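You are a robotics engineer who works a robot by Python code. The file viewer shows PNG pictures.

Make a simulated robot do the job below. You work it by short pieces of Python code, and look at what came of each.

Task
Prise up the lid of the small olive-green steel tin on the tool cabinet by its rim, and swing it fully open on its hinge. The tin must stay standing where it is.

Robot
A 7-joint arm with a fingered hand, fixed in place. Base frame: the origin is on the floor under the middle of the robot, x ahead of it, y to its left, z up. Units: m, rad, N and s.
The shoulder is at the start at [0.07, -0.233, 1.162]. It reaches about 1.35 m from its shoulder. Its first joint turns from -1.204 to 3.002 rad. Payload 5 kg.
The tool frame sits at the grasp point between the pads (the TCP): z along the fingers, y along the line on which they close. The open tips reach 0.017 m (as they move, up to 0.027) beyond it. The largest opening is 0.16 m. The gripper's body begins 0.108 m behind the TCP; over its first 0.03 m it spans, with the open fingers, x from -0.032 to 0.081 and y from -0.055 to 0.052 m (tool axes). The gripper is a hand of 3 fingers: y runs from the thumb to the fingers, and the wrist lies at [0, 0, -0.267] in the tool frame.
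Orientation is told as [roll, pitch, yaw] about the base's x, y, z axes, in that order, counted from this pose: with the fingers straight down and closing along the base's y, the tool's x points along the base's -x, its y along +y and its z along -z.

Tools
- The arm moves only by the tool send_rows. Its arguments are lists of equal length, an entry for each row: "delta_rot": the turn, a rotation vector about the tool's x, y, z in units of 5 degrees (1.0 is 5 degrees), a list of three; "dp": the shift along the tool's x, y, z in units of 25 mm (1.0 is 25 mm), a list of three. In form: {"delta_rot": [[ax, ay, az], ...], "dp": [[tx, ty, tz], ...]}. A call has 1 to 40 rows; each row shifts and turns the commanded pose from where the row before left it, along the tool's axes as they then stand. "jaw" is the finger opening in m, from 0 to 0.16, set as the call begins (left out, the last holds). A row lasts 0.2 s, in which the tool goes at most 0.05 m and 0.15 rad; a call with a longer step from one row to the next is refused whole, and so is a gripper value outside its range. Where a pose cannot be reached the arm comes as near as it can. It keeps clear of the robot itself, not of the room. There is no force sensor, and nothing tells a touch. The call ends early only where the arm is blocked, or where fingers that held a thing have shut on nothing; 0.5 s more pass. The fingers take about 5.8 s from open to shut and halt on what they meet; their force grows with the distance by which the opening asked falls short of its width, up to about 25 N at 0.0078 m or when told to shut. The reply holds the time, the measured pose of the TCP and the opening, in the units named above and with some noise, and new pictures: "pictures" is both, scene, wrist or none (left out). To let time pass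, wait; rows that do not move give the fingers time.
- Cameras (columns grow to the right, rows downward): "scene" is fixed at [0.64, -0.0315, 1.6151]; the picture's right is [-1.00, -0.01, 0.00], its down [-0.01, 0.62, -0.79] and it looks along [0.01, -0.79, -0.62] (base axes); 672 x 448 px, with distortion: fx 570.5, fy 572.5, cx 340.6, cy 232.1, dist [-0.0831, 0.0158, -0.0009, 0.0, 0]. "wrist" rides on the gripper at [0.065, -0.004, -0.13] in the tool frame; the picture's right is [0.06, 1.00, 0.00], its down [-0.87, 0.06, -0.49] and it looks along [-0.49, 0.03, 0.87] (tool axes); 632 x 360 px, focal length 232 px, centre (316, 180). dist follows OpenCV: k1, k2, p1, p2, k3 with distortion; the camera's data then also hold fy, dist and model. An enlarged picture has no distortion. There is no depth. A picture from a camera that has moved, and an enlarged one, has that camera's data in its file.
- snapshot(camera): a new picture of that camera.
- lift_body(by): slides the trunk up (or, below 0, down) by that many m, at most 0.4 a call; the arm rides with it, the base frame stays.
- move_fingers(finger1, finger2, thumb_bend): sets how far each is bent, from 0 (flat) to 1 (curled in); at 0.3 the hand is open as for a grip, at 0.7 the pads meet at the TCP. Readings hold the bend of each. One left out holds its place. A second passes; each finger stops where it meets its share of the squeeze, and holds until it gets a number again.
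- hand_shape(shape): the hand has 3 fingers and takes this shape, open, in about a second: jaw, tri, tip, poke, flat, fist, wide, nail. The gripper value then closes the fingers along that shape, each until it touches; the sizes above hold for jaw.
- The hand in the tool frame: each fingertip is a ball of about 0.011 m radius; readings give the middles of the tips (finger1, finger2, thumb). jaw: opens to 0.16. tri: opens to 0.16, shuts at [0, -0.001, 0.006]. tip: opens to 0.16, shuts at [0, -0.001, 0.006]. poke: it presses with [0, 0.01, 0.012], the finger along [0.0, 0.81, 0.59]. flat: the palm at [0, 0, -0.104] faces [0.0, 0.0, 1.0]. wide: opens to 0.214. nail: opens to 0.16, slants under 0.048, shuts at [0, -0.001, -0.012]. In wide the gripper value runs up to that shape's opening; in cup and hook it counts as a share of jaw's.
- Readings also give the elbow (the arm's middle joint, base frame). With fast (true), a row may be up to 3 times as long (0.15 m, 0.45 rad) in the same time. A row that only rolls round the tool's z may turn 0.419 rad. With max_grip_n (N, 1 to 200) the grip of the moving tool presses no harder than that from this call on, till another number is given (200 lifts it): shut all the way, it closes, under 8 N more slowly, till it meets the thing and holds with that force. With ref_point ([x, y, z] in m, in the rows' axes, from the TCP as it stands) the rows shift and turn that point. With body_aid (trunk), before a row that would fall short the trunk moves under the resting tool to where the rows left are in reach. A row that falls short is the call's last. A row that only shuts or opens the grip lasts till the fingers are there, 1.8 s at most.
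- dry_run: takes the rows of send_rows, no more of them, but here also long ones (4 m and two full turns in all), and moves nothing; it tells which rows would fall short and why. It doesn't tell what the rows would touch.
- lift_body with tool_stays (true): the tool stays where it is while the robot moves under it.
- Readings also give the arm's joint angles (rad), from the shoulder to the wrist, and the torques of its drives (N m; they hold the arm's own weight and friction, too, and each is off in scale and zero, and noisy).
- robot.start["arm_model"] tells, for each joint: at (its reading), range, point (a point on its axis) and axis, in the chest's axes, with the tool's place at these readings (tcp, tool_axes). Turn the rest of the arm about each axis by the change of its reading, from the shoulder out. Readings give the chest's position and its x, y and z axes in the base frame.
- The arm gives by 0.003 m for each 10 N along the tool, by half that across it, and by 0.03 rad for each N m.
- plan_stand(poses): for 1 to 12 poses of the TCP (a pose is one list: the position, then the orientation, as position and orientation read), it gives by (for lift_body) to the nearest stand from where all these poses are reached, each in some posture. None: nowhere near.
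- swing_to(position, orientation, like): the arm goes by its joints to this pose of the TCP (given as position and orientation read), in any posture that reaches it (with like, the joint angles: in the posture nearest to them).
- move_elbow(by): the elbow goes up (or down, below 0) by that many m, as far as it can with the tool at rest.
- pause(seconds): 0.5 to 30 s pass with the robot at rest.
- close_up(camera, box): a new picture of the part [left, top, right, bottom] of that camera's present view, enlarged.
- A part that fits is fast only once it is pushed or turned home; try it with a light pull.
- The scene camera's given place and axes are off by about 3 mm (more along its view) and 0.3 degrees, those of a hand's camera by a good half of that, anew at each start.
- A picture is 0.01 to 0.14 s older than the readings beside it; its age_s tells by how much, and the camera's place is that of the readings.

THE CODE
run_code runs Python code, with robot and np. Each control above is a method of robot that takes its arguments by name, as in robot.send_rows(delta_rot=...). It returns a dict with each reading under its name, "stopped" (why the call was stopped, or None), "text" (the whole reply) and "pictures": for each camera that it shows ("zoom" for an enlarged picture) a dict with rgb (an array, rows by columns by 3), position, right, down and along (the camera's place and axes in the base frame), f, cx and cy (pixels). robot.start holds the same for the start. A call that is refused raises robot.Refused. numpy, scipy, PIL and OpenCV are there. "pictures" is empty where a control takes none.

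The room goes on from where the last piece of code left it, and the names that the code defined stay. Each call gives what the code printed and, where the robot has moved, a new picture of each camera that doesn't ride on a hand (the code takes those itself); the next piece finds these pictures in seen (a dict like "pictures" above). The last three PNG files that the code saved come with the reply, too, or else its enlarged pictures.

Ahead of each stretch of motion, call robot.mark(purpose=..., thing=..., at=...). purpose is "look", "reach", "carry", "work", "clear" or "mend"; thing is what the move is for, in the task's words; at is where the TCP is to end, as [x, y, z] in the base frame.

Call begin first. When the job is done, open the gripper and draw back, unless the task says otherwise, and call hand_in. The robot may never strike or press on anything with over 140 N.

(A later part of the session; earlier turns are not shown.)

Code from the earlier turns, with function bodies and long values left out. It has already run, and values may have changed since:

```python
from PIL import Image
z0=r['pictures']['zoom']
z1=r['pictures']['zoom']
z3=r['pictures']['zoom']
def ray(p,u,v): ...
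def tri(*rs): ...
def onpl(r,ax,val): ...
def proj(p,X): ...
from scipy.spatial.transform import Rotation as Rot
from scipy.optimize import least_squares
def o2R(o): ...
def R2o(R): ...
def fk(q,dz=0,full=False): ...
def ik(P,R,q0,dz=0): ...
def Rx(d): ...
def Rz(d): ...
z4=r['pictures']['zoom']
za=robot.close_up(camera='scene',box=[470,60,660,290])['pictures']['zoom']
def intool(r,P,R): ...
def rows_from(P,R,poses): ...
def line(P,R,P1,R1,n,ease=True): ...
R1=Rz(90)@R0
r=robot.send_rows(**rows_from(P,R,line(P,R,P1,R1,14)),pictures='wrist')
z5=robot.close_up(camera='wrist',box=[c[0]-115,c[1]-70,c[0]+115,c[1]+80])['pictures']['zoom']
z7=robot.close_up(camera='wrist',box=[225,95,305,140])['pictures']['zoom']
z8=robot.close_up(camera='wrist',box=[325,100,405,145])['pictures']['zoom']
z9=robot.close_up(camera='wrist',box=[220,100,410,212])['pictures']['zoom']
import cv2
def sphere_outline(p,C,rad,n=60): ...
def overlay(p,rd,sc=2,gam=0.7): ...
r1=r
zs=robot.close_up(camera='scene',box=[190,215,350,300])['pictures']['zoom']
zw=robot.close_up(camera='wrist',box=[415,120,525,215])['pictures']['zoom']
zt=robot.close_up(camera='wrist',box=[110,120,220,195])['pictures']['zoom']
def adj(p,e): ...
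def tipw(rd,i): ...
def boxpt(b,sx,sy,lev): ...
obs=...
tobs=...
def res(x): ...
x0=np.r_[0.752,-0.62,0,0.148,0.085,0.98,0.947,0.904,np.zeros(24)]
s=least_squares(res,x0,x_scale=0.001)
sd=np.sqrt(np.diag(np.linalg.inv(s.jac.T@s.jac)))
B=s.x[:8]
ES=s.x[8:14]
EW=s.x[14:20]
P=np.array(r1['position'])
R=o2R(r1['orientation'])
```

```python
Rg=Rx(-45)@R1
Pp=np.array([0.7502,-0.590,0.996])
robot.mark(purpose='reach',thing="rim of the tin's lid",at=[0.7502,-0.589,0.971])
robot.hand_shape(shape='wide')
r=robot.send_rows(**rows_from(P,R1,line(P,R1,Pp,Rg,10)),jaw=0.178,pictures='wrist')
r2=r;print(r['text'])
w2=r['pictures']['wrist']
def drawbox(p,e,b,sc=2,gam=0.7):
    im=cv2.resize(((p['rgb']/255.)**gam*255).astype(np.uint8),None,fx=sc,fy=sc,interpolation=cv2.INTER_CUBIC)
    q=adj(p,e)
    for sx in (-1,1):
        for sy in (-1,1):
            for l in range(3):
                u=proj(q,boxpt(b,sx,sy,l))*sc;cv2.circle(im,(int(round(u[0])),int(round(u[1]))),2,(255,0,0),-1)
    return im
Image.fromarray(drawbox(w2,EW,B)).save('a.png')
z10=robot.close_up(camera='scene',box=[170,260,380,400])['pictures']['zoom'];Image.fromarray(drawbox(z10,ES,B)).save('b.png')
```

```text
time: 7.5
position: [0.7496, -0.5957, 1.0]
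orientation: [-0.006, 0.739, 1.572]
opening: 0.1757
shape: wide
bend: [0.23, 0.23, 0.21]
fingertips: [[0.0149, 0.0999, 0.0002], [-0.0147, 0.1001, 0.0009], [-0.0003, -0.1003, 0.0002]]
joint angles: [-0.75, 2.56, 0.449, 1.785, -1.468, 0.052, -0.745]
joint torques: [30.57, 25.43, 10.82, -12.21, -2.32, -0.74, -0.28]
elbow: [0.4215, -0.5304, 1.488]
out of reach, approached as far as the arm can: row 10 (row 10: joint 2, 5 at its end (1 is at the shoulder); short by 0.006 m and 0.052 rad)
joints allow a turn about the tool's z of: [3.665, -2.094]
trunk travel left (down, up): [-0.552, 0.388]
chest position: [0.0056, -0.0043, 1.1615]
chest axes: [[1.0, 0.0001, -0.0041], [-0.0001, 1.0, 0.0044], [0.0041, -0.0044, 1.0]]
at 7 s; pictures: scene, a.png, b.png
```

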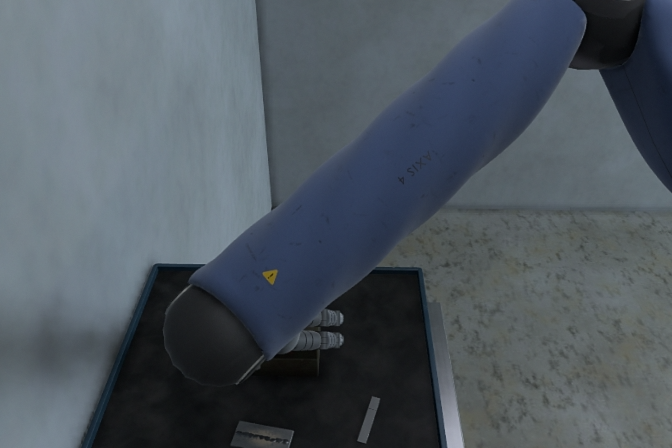

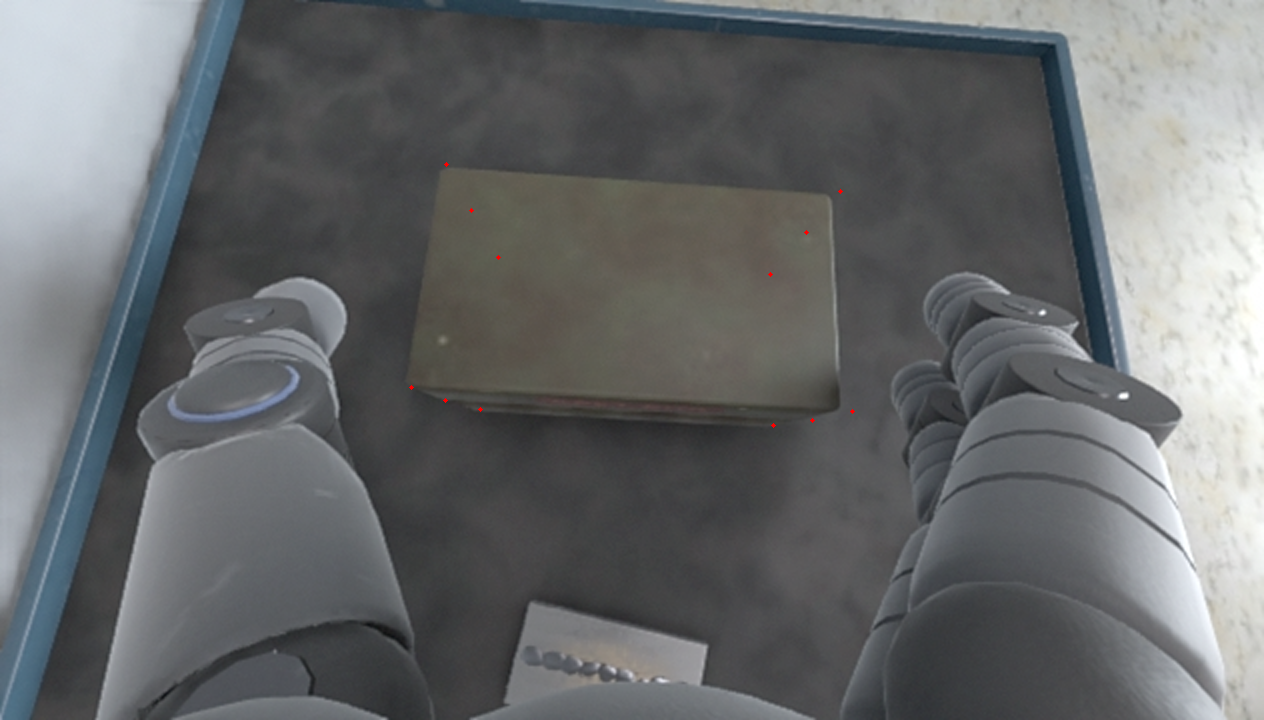

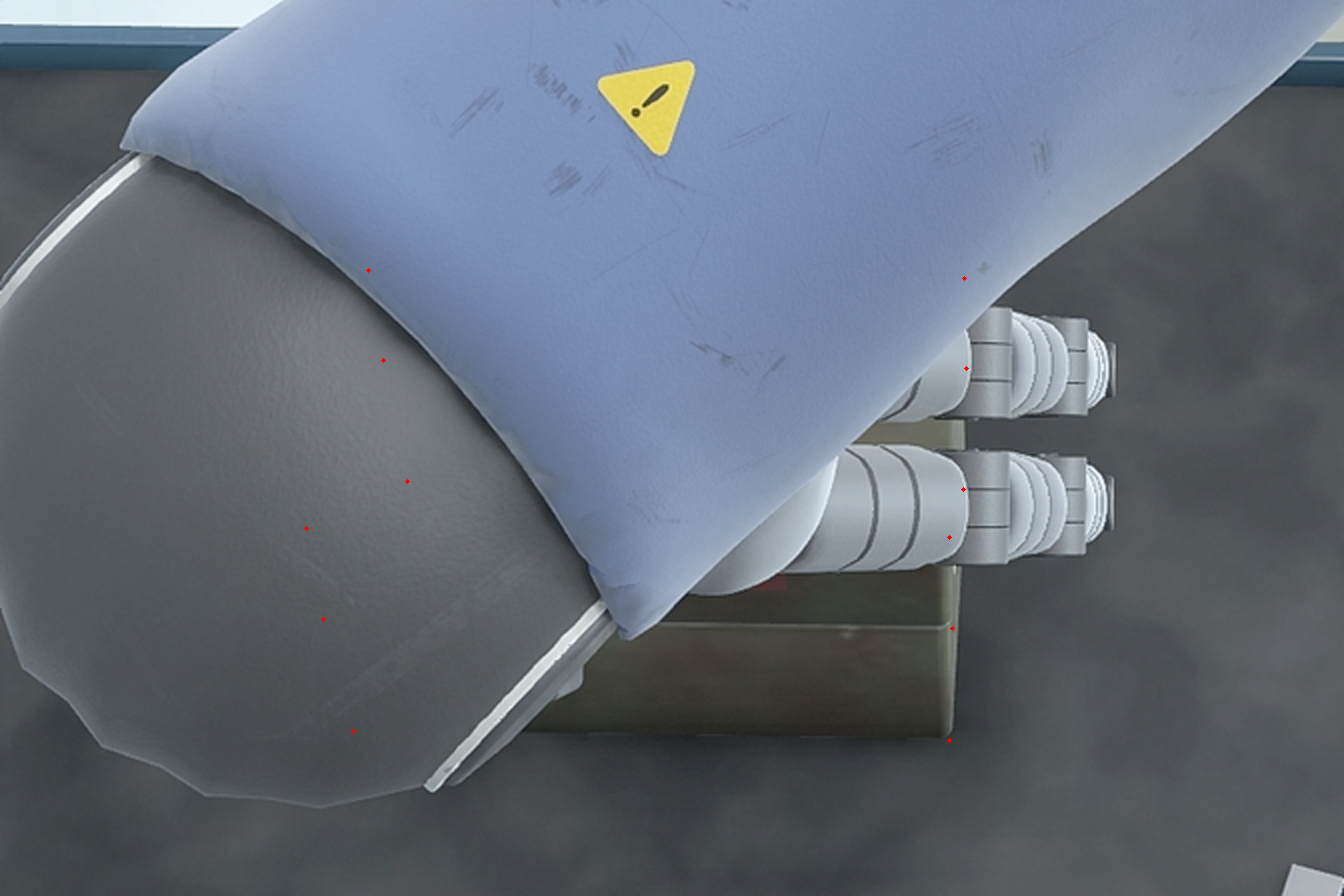

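```python
z11=robot.close_up(camera='wrist',box=[190,75,435,220])['pictures']['zoom'];Image.fromarray(drawbox(z11,EW,B)).save('a.png')
P=np.array(r2['position']);R=o2R(r2['orientation'])
H=np.array([0.751,-0.6615,0.951])
for tilt in (39,41):
    Rg=Rx(-tilt)@R1;G=np.array([0.751,-0.591,0.969])
    poses=line(P,R,G,Rg,4)+[(H+Rx(th)@(G-H),Rx(th)@Rg) for th in range(5,131,5)]
    print(robot.dry_run(**rows_from(P,R,poses))['text'])
print(robot.dry_run(dp=[[0,0,0]],delta_rot=[[0,0,0]])['text'])
print([tipw(r2,i) for i in range(3)])
```

```text
would fall short: row 28, 29, 30 (row 28: joint 1, 6 at its end (1 is at the shoulder); short by 0.006 m and 0.07 rad; another posture of the arm reaches the last pose; with body_aid the robot looks for a place from which the rows are in reach)
fingertips at the last pose, as now bent (base frame): [[0.651, -0.721, 0.977], [0.651, -0.721, 1.007], [0.852, -0.722, 0.992]]
would fall short: row 28, 29, 30 (row 28: joint 1, 6 at its end (1 is at the shoulder); short by 0.005 m and 0.052 rad; another posture of the arm reaches the last pose; with body_aid the robot looks for a place from which the rows are in reach)
fingertips at the last pose, as now bent (base frame): [[0.651, -0.721, 0.977], [0.651, -0.72, 1.007], [0.852, -0.721, 0.993]]
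every row is in reach
fingertips at the last pose, as now bent (base frame): [[0.65, -0.608, 1.008], [0.65, -0.586, 0.988], [0.851, -0.595, 1.0]]
[array([ 0.6497, -0.6074,  1.0094]), array([ 0.6495, -0.586 ,  0.989 ]), array([ 0.8499, -0.5951,  1.0001])]
at 7 s; pictures: scene, a.png
```

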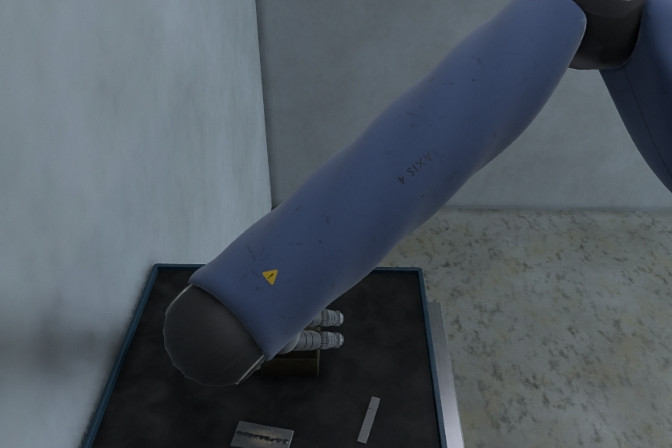

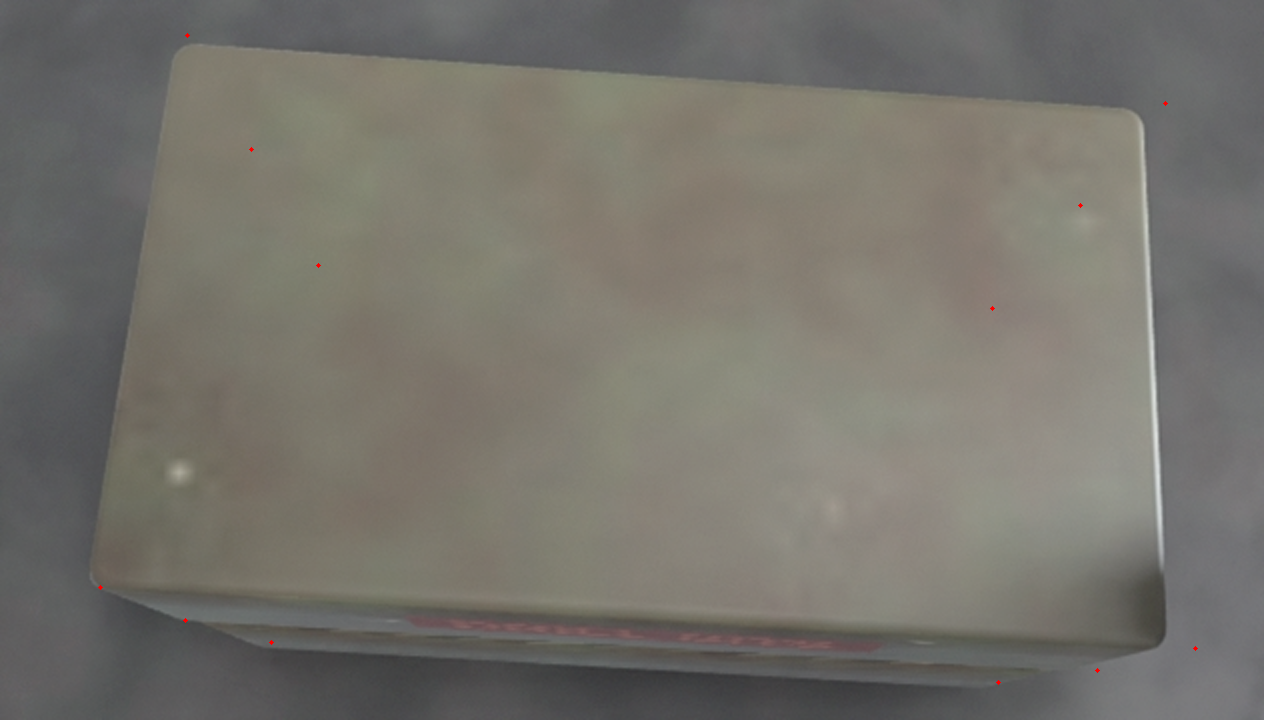

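```python
def boxpt(b,sx,sy,lev):
    cx,cy,yaw,L,W,zt_,zs_,zb_=b
    o=[0,-0.0007,0.0003][lev]
    return np.array([cx,cy,0])+Rz(np.degrees(yaw))@np.array([sx*(L/2-o),sy*(W/2-o),[zt_,zs_,zb_][lev]])
obs2=obs+[(z11,4,(1,-1,0),(175/2,43/2)),(z11,4,(-1,-1,0),(1143/2,109/2)),(z11,4,(-1,1,0),(1167/2,647/2)),(z11,4,(1,1,0),(88/2,585/2)),(z11,4,(1,1,2),(268/2,648/2)),(z11,4,(-1,1,2),(990/2,687/2))]
dobs=[(z0,0,(158,223)),(z4,0,(269,76)),(z1,1,(358,311)),(z9,2,(112,283)),(z11,4,(179/2,471/2))]
def res(x):
    b=x[:8];es=x[8:14];ew=x[14:20];e1=x[20:26];e2=x[26:32];e3=x[32:38];D=x[38:41]
    E=[es,ew+e1,ew+e2,ew,ew+e3];out=[]
    for p,k,c,uv in obs2:
        X=boxpt(b,*c);out+=list((proj(adj(p,E[k]),X)-uv)/p['f']*((X-p['position'])@p['along'])/0.0005)
    for p,k,uv in dobs:
        out+=list((proj(adj(p,E[k]),D)-uv)/p['f']*((D-p['position'])@p['along'])/0.0003)
    for p,k,X,uv in tobs:
        out+=list((proj(adj(p,E[k]),X)-uv)/p['f']*((X-p['position'])@p['along'])/0.001)
    out+=list(es/[.003,.003,.005,.005,.005,.005])+list(ew/[.0018,.0018,.003,.003,.003,.003])
    for e in (e1,e2,e3): out+=list(e/([.0006]*3+[.002]*3))
    return np.array(out)
x0=np.r_[B,np.zeros(30),0.815,-0.594,0.983]
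s=least_squares(res,x0,x_scale=0.001);sd=np.sqrt(np.diag(np.linalg.inv(s.jac.T@s.jac)))
print(s.x[:8],sd[:8]);print(s.x[8:38].reshape(5,6),s.x[38:]);print(s.fun.round(1))
B=s.x[:8];ES=s.x[8:14];EW=s.x[14:20]
print(z11['position'],z11['right'],w2['position'],w2['right'])
```

```text
[ 0.7508 -0.6193  0.0006  0.1455  0.0818  0.9835  0.9519  0.9089] [0.0005 0.0006 0.0024 0.0004 0.0003 0.0008 0.0008 0.0009]
[[-0.     -0.0013  0.0012  0.0016  0.0021 -0.0041]
 [-0.0003  0.0013  0.0024  0.0013  0.0006  0.0017]
 [ 0.0005 -0.      0.0002  0.0012  0.0038 -0.0005]
 [-0.0008 -0.0003 -0.0002  0.0004 -0.0021  0.0007]
 [ 0.001  -0.0002 -0.0002  0.0002  0.0003  0.0005]] [ 0.8141 -0.5944  0.9832]
[ 1.5 -0.6 -1.7 -0.4 -1.3 -1.3  1.2 -0.2  1.3  0.3 -0.3  0.6  0.3  1.
  0.1  1.5  1.4 -0.4  1.1  0.3 -1.2  1.6 -0.5 -0.  -0.8 -0.4  1.  -0.5
 -1.  -0.9  0.8 -0.3  1.4 -1.4 -1.9 -1.3 -2.   0.4  1.1  0.5 -2.4 -0.
  2.   0.1 -1.2  0.9  1.9  1.   1.2 -0.1  0.2 -0.3  1.1 -0.7  0.9 -0.2
 -3.7 -0.4  0.  -0.1 -0.1 -0.3 -0.6 -0.3 -0.1  0.3 -0.1 -0.4  1.   0.9
 -0.2  0.   1.2 -0.6 -0.2 -0.5 -0.1  0.4 -0.2  0.6 -0.3  0.9 -1.2  0.3
 -0.5  0.8 -0.  -0.4  0.2  0.3  0.4 -0.8 -0.2  0.7  0.8  0.4  0.2  0.6
  0.9 -0.1  0.3  0.6  1.9 -0.3 -1.4 -0.6 -0.3  0.2 -1.1  0.3  1.7 -0.3
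 -0.3  0.1  0.2  0.2]
[ 0.7547 -0.5567  1.1395] [-0.9979 -0.0536  0.0373] [ 0.7547 -0.5567  1.1395] [-0.9979 -0.0536  0.0373]
at 7 s; pictures: none, as the robot has not moved
```

```python
Rg=Rx(-40)@R1;G=np.array([0.7512,-0.5905,0.9705]);H=np.array([0.7512,-0.662,0.951])
robot.mark(purpose='reach',thing="rim of the tin's lid",at=G.tolist())
r=robot.send_rows(**rows_from(P,R,line(P,R,G,Rg,5)),jaw=0.168)
print(r['text'])
r=robot.send_rows(dp=[[0,0,0]],delta_rot=[[0,0,0]],jaw=0.135,max_grip_n=18,pictures='wrist')
r3=r;print(r['text'])
w3=r['pictures']['wrist'];Image.fromarray(drawbox(w3,EW,B)).save('a.png')
z12=robot.close_up(camera='scene',box=[240,300,360,390])['pictures']['zoom'];Image.fromarray(drawbox(z12,ES,B)).save('b.png')
print([tipw(r3,i) for i in range(3)])
```

```text
time: 8.8
position: [0.7514, -0.5891, 0.9702]
orientation: [0.006, 0.701, 1.579]
opening: 0.1656
shape: wide
bend: [0.27, 0.27, 0.29]
fingertips: [[0.0145, 0.0943, 0.0039], [-0.0145, 0.0939, 0.0039], [0.0006, -0.0962, 0.0034]]
joint angles: [-0.784, 2.552, 0.454, 1.782, -1.435, 0.058, -0.733]
joint torques: [32.2, 23.81, 11.38, -11.23, -2.38, -0.79, -0.21]
elbow: [0.4297, -0.5321, 1.4787]
joints allow a turn about the tool's z of: [3.665, -2.269]
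trunk travel left (down, up): [-0.552, 0.388]
chest position: [0.0059, -0.0044, 1.1615]
chest axes: [[1.0, 0.0, -0.0044], [0.0, 1.0, 0.0045], [0.0044, -0.0045, 1.0]]
time: 10.0
position: [0.7527, -0.5904, 0.9694]
orientation: [0.004, 0.698, 1.577]
opening: 0.147
shape: wide
bend: [0.34, 0.34, 0.33]
fingertips: [[0.0151, 0.0831, 0.0071], [-0.0152, 0.0827, 0.0076], [-0.0005, -0.0813, 0.0062]]
joint angles: [-0.784, 2.552, 0.454, 1.778, -1.435, 0.061, -0.735]
joint torques: [30.84, 22.22, 10.16, -10.54, -2.63, -0.59, -0.2]
elbow: [0.4297, -0.5321, 1.4787]
joints allow a turn about the tool's z of: [3.665, -2.269]
trunk travel left (down, up): [-0.552, 0.388]
chest position: [0.0061, -0.0041, 1.1615]
chest axes: [[1.0, 0.0002, -0.0045], [-0.0001, 1.0, 0.0043], [0.0045, -0.0043, 1.0]]
[array([ 0.6697, -0.6068,  0.9739]), array([ 0.6699, -0.5839,  0.9541]), array([ 0.834 , -0.5937,  0.9641])]
at 10 s; pictures: scene, a.png, b.png
```

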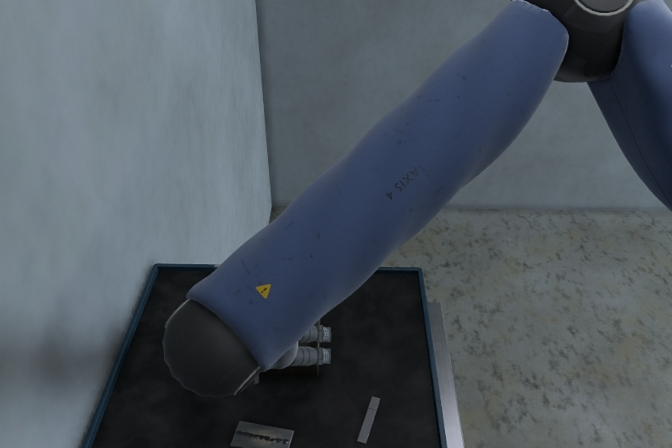

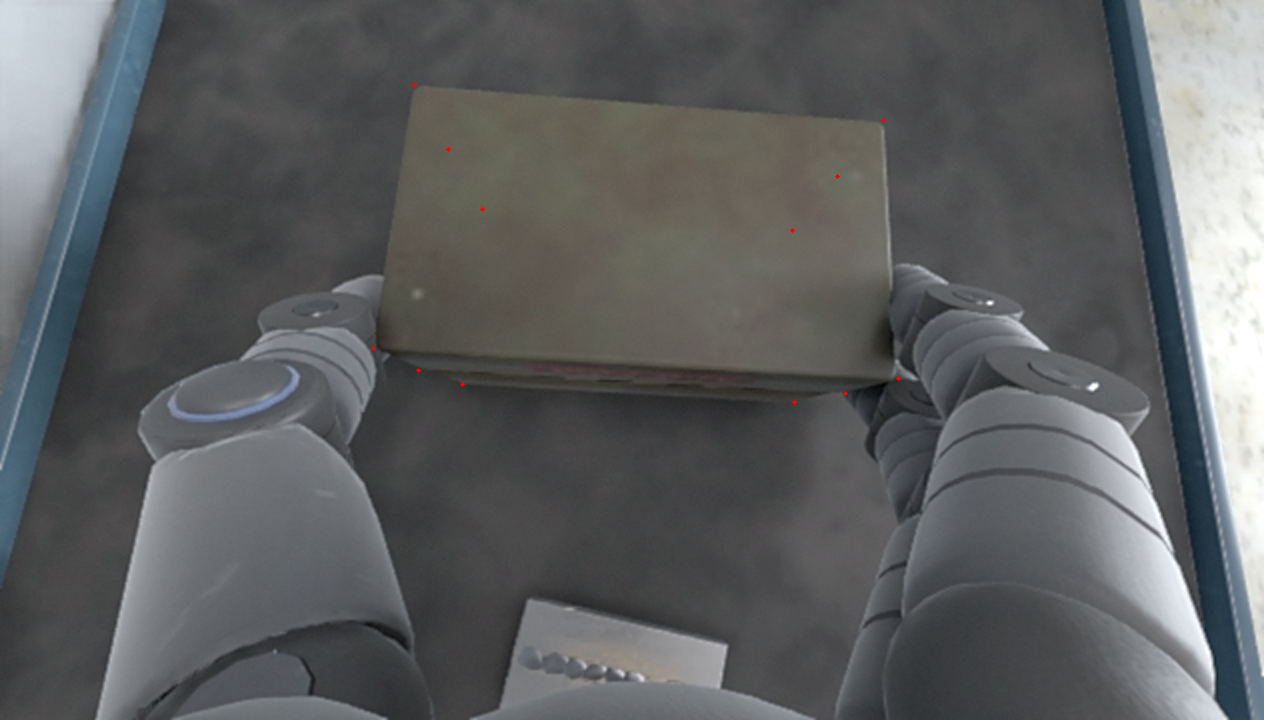

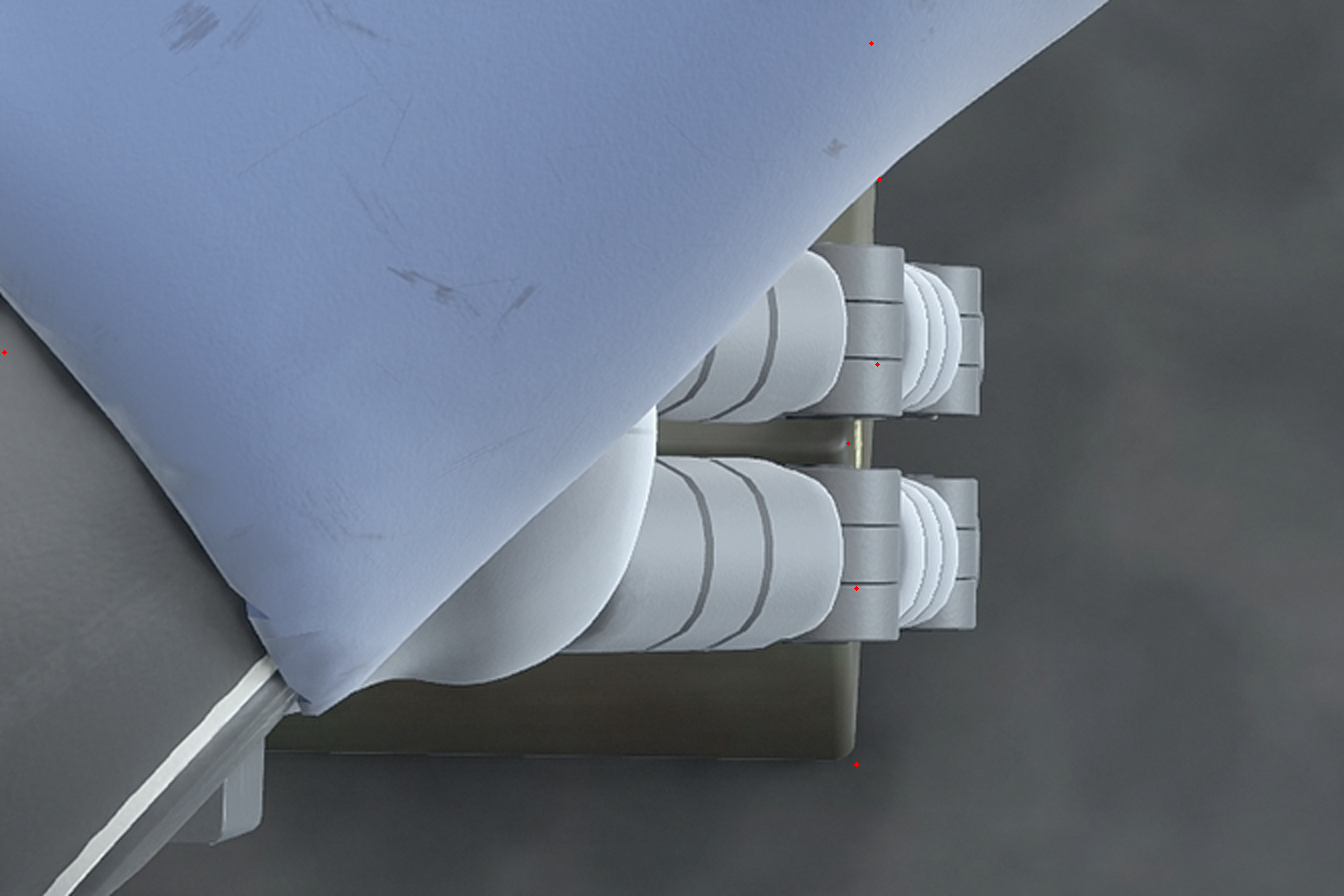

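```python
G=np.array([0.752,-0.590,0.9697]);H=np.array([0.752,-0.662,0.951])
def arc(th): return (H+Rx(th)@(G-H),Rx(th)@Rg)
robot.mark(purpose='work',thing="lid of the tin, prised up by its rim",at=arc(9)[0].tolist())
r=robot.send_rows(**rows_from(*arc(0),[arc(t) for t in (1,2.5,4.5,6.7,9)]),pictures='wrist')
r4=r;print(r['text'],arc(9)[0])
w4=r['pictures']['wrist'];Image.fromarray(drawbox(w4,EW,B)).save('a.png')
z13=robot.close_up(camera='scene',box=[240,300,360,390])['pictures']['zoom'];Image.fromarray(drawbox(z13,ES,B)).save('b.png')
```

```text
time: 11.4
position: [0.7516, -0.5949, 0.9808]
orientation: [0.001, 0.54, 1.572]
opening: 0.1457
shape: wide
bend: [0.34, 0.34, 0.33]
fingertips: [[0.0154, 0.0829, 0.0055], [-0.0153, 0.0833, 0.0056], [-0.0005, -0.0813, 0.0062]]
joint angles: [-0.712, 2.503, 0.421, 1.756, -1.346, 0.171, -0.82]
joint torques: [29.91, 30.16, 12.46, -12.59, -1.6, -0.56, -0.29]
elbow: [0.3947, -0.5539, 1.4855]
joints allow a turn about the tool's z of: [3.84, -2.094]
trunk travel left (down, up): [-0.552, 0.388]
chest position: [0.0041, -0.006, 1.1606]
chest axes: [[1.0, 0.0003, -0.004], [-0.0002, 1.0, 0.0049], [0.004, -0.0049, 1.0]] [ 0.752  -0.5938  0.9807]
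at 11 s; pictures: scene, a.png, b.png
```

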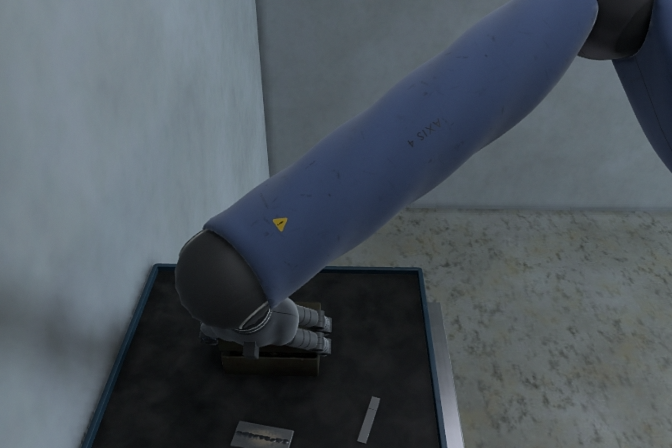

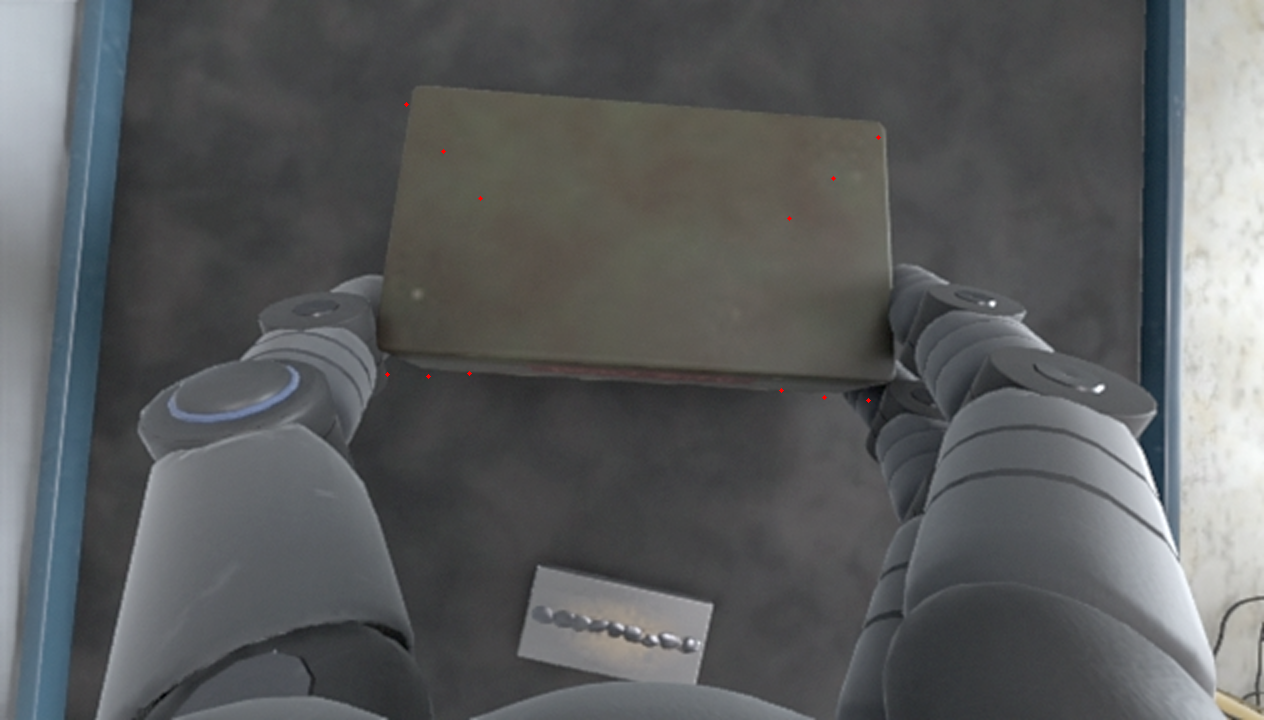

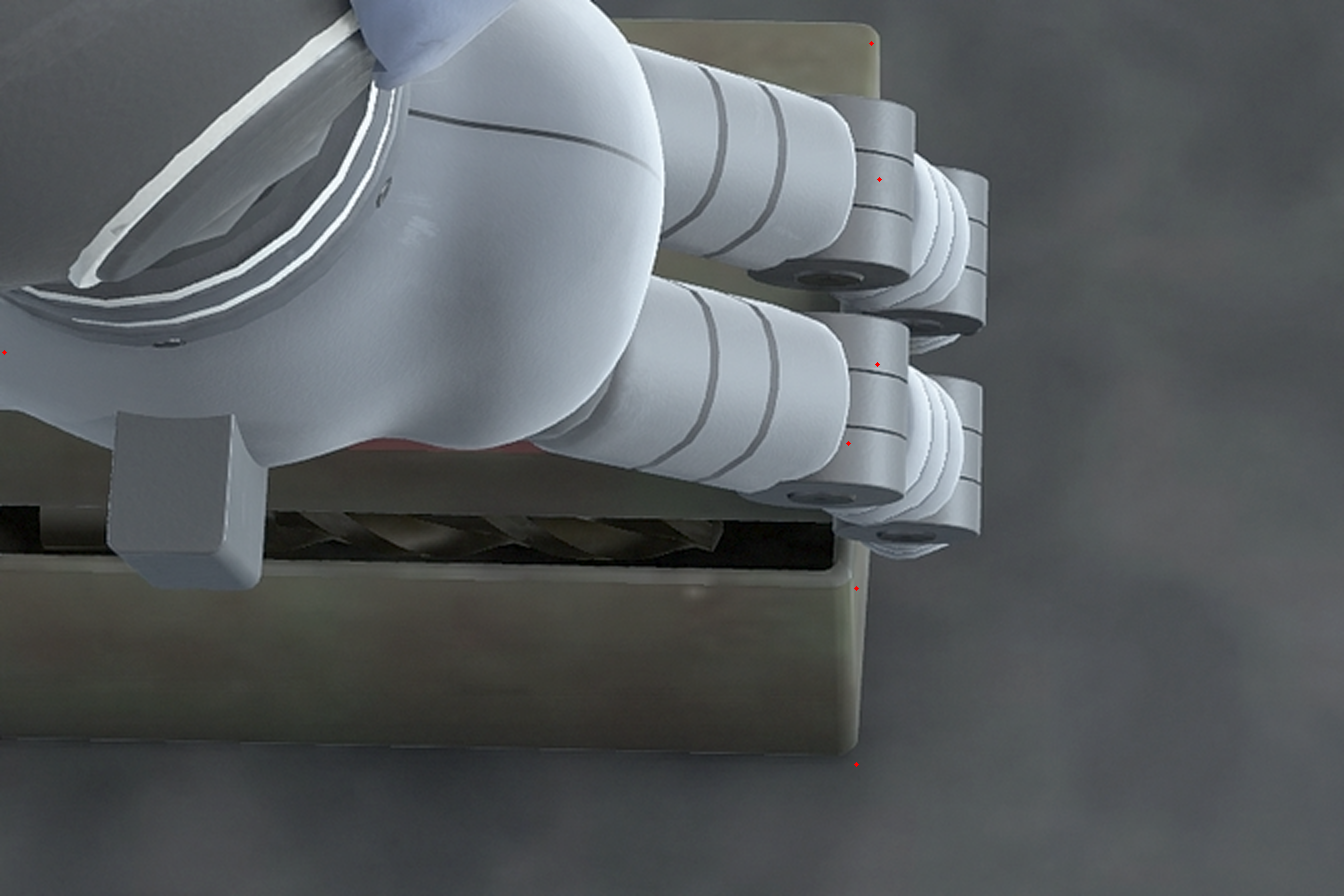

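```python
robot.mark(purpose='work',thing="lid of the tin, swung open on its hinge",at=arc(60)[0].tolist())
r=robot.send_rows(**rows_from(*arc(9),[arc(t) for t in (12,16,21,26,31,36,41,46,51,56,60)]),pictures='wrist')
r5=r;print(r['text'],arc(60)[0])
w5=r['pictures']['wrist'];Image.fromarray(drawbox(w5,EW,B)).save('a.png')
z14=robot.close_up(camera='scene',box=[190,270,360,390])['pictures']['zoom'];Image.fromarray(drawbox(z14,ES,B)).save('b.png')
```

```text
time: 13.9
position: [0.7516, -0.6432, 1.0227]
orientation: [0.001, -0.349, 1.574]
opening: 0.1449
shape: wide
bend: [0.34, 0.34, 0.34]
fingertips: [[0.0154, 0.0829, 0.0055], [-0.0153, 0.0833, 0.0061], [0.0001, -0.082, 0.0052]]
joint angles: [-0.635, 2.227, 0.379, 1.358, -1.218, 0.915, -1.312]
joint torques: [26.35, 46.95, 14.59, -11.7, 0.86, 0.04, -0.09]
elbow: [0.3067, -0.6683, 1.4269]
joints allow a turn about the tool's z of: [4.363, -2.443]
trunk travel left (down, up): [-0.552, 0.388]
chest position: [0.0039, -0.0069, 1.1613]
chest axes: [[1.0, 0.0001, -0.0036], [-0.0001, 1.0, 0.0061], [0.0036, -0.0061, 1.0]] [ 0.752  -0.6422  1.0227]
at 14 s; pictures: scene, a.png, b.png
```

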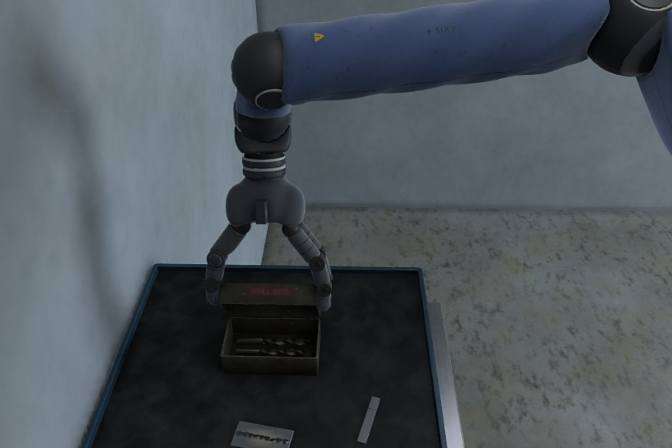

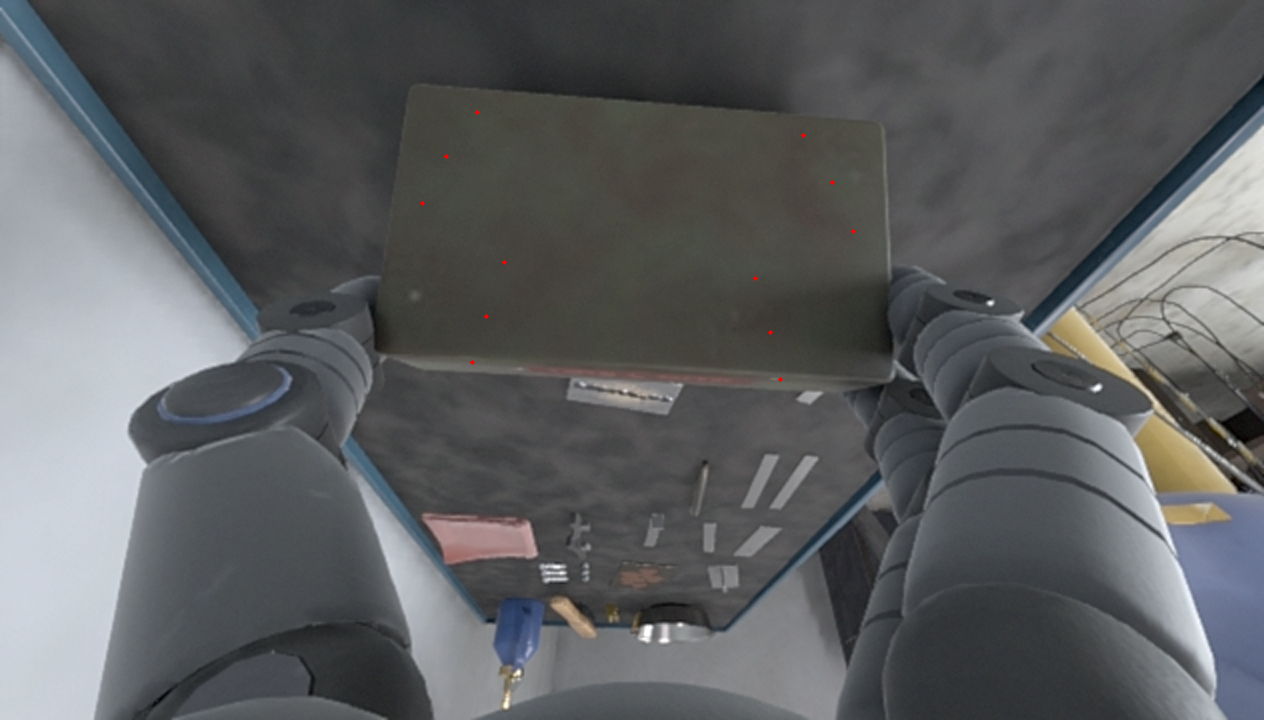

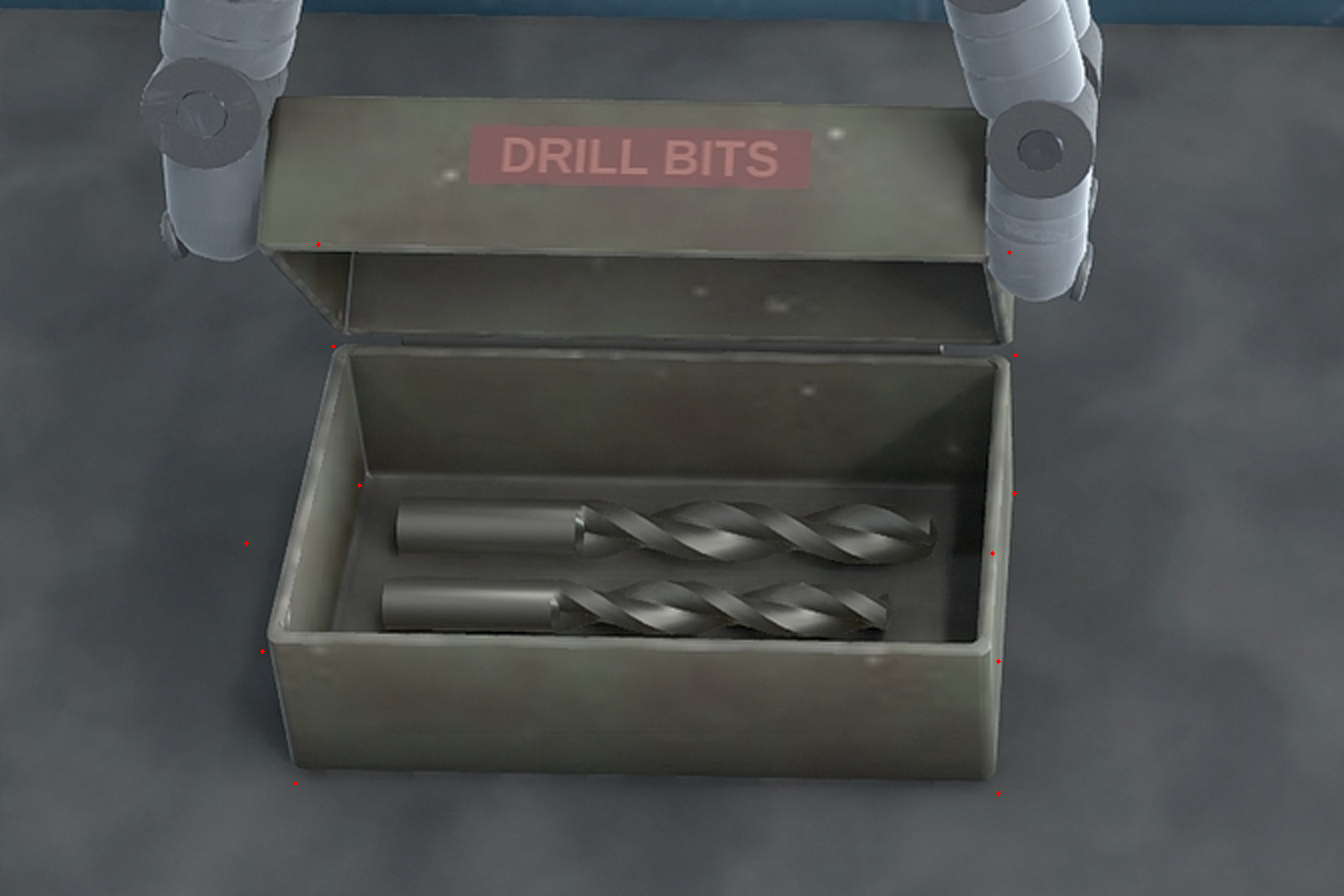

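```python
q=adj(z14,ES)
print('orig bottom',[onpl(ray(adj(z0,ES),*uv),2,0.909) for uv in [(150,385),(533,391)]])
for n,uvs,z in [('bottom',[(295,768),(994,781)],0.909),('front top',[(268,642),(995,655)],0.951),('back top',[(335,345),(1010,356)],0.951),('inner floor back',[(368,474),(960,484)],0.911)]:
    print(n,[onpl(ray(q,u/2,v/2),2,z) for u,v in uvs])
z15=robot.close_up(camera='scene',box=[280,305,340,385])['pictures']['zoom'];Image.fromarray(drawbox(z15,ES,B)).save('a.png')
z16=robot.close_up(camera='scene',box=[200,305,260,385])['pictures']['zoom'];Image.fromarray(drawbox(z16,ES,B)).save('b.png')
q=adj(z7,EW+s.x[26:32])
print('hinge outer',[onpl(ray(q,540/2,320/2),2,z) for z in (0.952,0.949)],'lid edge',onpl(ray(q,540/2,358/2),2,0.952),'body bottom',onpl(ray(q,540/2,215/2),2,0.909))
print([onpl(ray(adj(zz,EW+s.x[26:32]),u/2,v/2),2,0.951) for zz,u,v in [(z7,530,338),(z8,740,370)]])
print([onpl(ray(adj(z14,ES),u/2,v/2),2,0.951) for u,v in [(402,341),(944,349)]])
```

```text
orig bottom [array([ 0.8235, -0.5794,  0.909 ]), array([ 0.6786, -0.5792,  0.909 ])]
bottom [array([ 0.8239, -0.5824,  0.909 ]), array([ 0.6793, -0.5817,  0.909 ])]
front top [array([ 0.8238, -0.5807,  0.951 ]), array([ 0.6782, -0.58  ,  0.951 ])]
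back top [array([ 0.8241, -0.6619,  0.951 ]), array([ 0.6786, -0.6613,  0.951 ])]
inner floor back [array([ 0.8213, -0.661 ,  0.911 ]), array([ 0.6904, -0.6605,  0.911 ])]
hinge outer [array([ 0.8086, -0.6634,  0.952 ]), array([ 0.8093, -0.6626,  0.949 ])] lid edge [ 0.8088 -0.6609  0.952 ] body bottom [ 0.8179 -0.6602  0.909 ]
[array([ 0.8096, -0.6619,  0.951 ]), array([ 0.6915, -0.6617,  0.951 ])]
[array([ 0.8099, -0.6633,  0.951 ]), array([ 0.6929, -0.6631,  0.951 ])]
at 14 s; pictures: a.png, b.png
```

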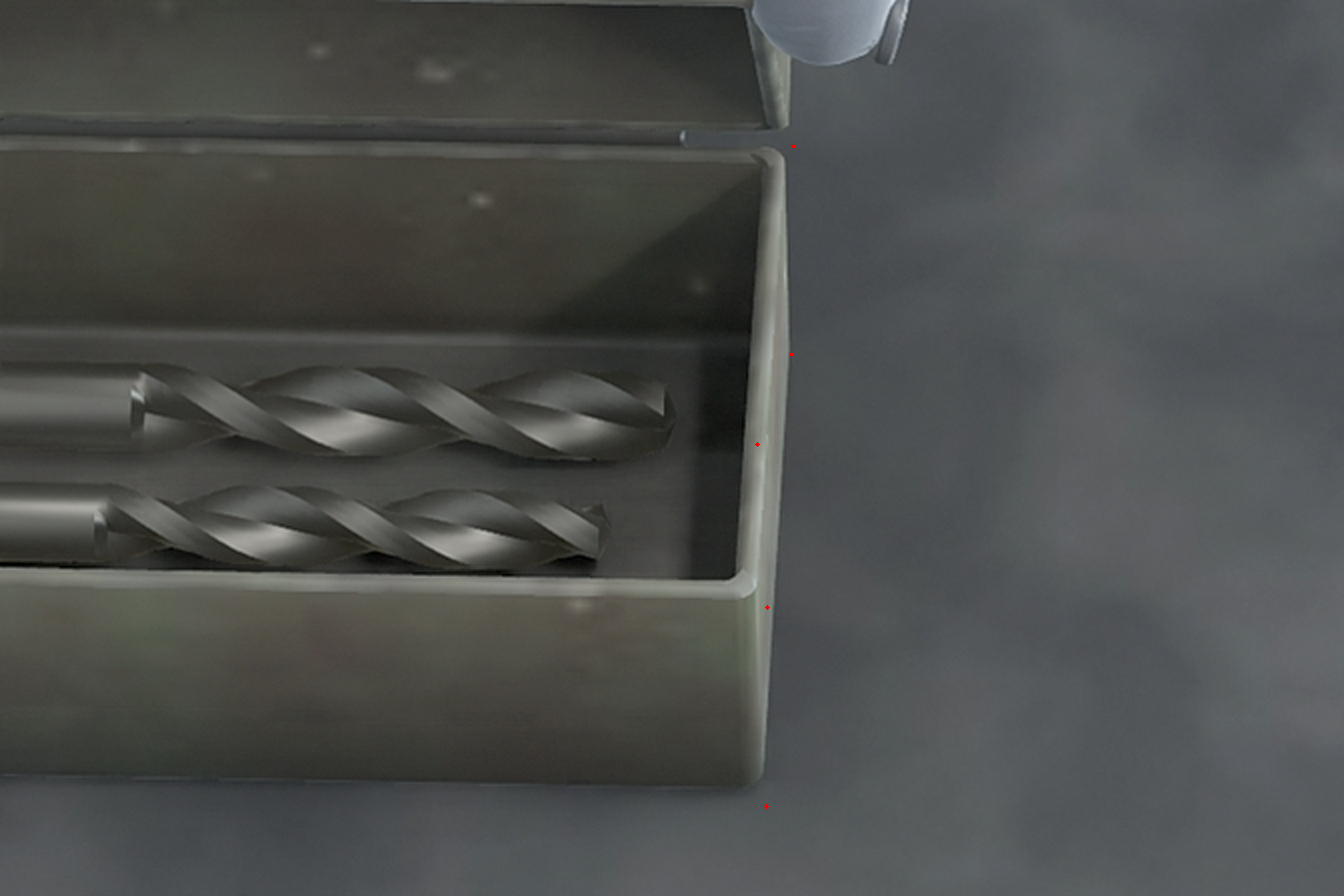

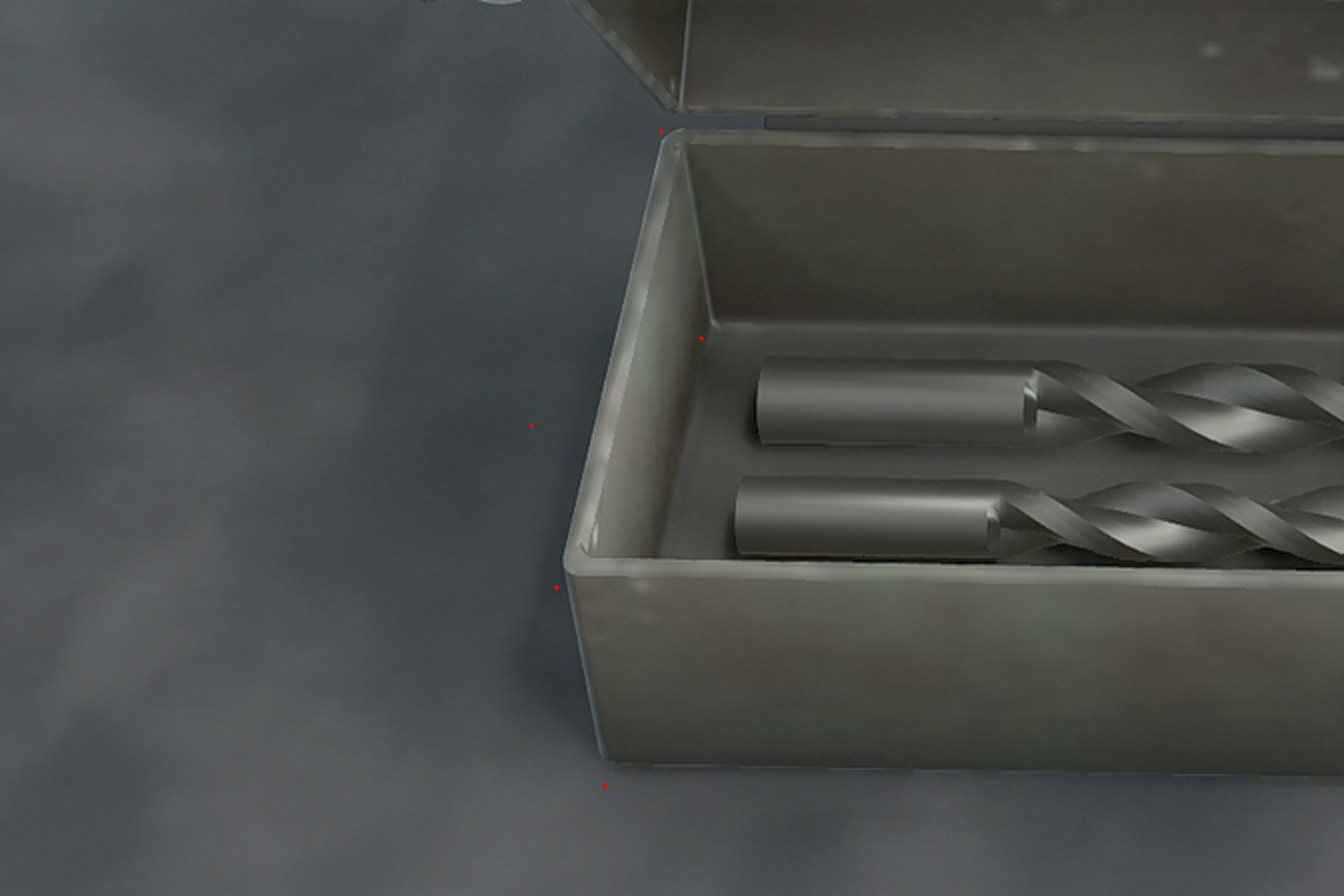

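```python
P60,R60=arc(60)
H2=np.array([0.752,-0.6622,0.9515])
def arc2(th): return (H2+Rx(th-60)@(P60-H2),Rx(th-60)@R60)
ref=z14
def track(z,ref=ref):
    out=[]
    g=lambda p: cv2.GaussianBlur(cv2.cvtColor(p['rgb'],cv2.COLOR_RGB2GRAY).astype(np.float32),(0,0),1)
    a,b=g(ref),g(z)
    for (u,v) in [(145,320),(490,326),(152,380),(492,386),(190,240)]:
        t=a[v-16:v+16,u-16:u+16];m=cv2.matchTemplate(b[v-46:v+46,u-36:u+36],t,cv2.TM_CCOEFF_NORMED)
        _,sc,_,l=cv2.minMaxLoc(m);out.append((l[0]-20,l[1]-30,round(sc,2)))
    return out
def look(r):
    z=robot.close_up(camera='scene',box=[190,270,360,390])['pictures']['zoom']
    print(track(z))
    zz=robot.close_up(camera='scene',box=[170,235,380,385])['pictures']['zoom']
    Image.fromarray(drawbox(r['pictures']['wrist'],EW,B)).save('a.png');Image.fromarray(drawbox(zz,ES,B)).save('b.png');return zz
robot.mark(purpose='work',thing="lid of the tin, swung open on its hinge",at=arc2(97)[0].tolist())
r=robot.send_rows(**rows_from(*arc2(60),[arc2(t) for t in (64,69,74,79,84,88,92,95,97)]),pictures='wrist')
r6=r;print(r['text'],arc2(97)[0]);z17=look(r)
```

```text
time: 16.0
position: [0.7513, -0.6904, 1.02]
orientation: [-0.004, -0.996, 1.58]
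opening: 0.1445
shape: wide
bend: [0.34, 0.34, 0.34]
fingertips: [[0.0149, 0.0819, 0.007], [-0.0145, 0.0824, 0.0063], [0.0001, -0.0833, 0.0049]]
joint angles: [-0.873, 2.222, 0.206, 0.99, -0.935, 1.742, -1.424]
joint torques: [28.22, 44.16, 10.48, -13.69, 0.5, 0.88, -0.24]
elbow: [0.363, -0.6746, 1.3552]
joints allow a turn about the tool's z of: [4.712, -3.491]
trunk travel left (down, up): [-0.552, 0.388]
chest position: [0.0052, -0.0066, 1.1606]
chest axes: [[1.0, 0.0004, -0.0038], [-0.0003, 1.0, 0.0067], [0.0038, -0.0067, 1.0]] [ 0.752  -0.6891  1.0204]
[(-2, -1, 1.0), (-2, -1, 0.99), (-2, -1, 0.99), (-2, 0, 0.98), (-2, 0, 0.84)]
at 16 s; pictures: scene, a.png, b.png
```

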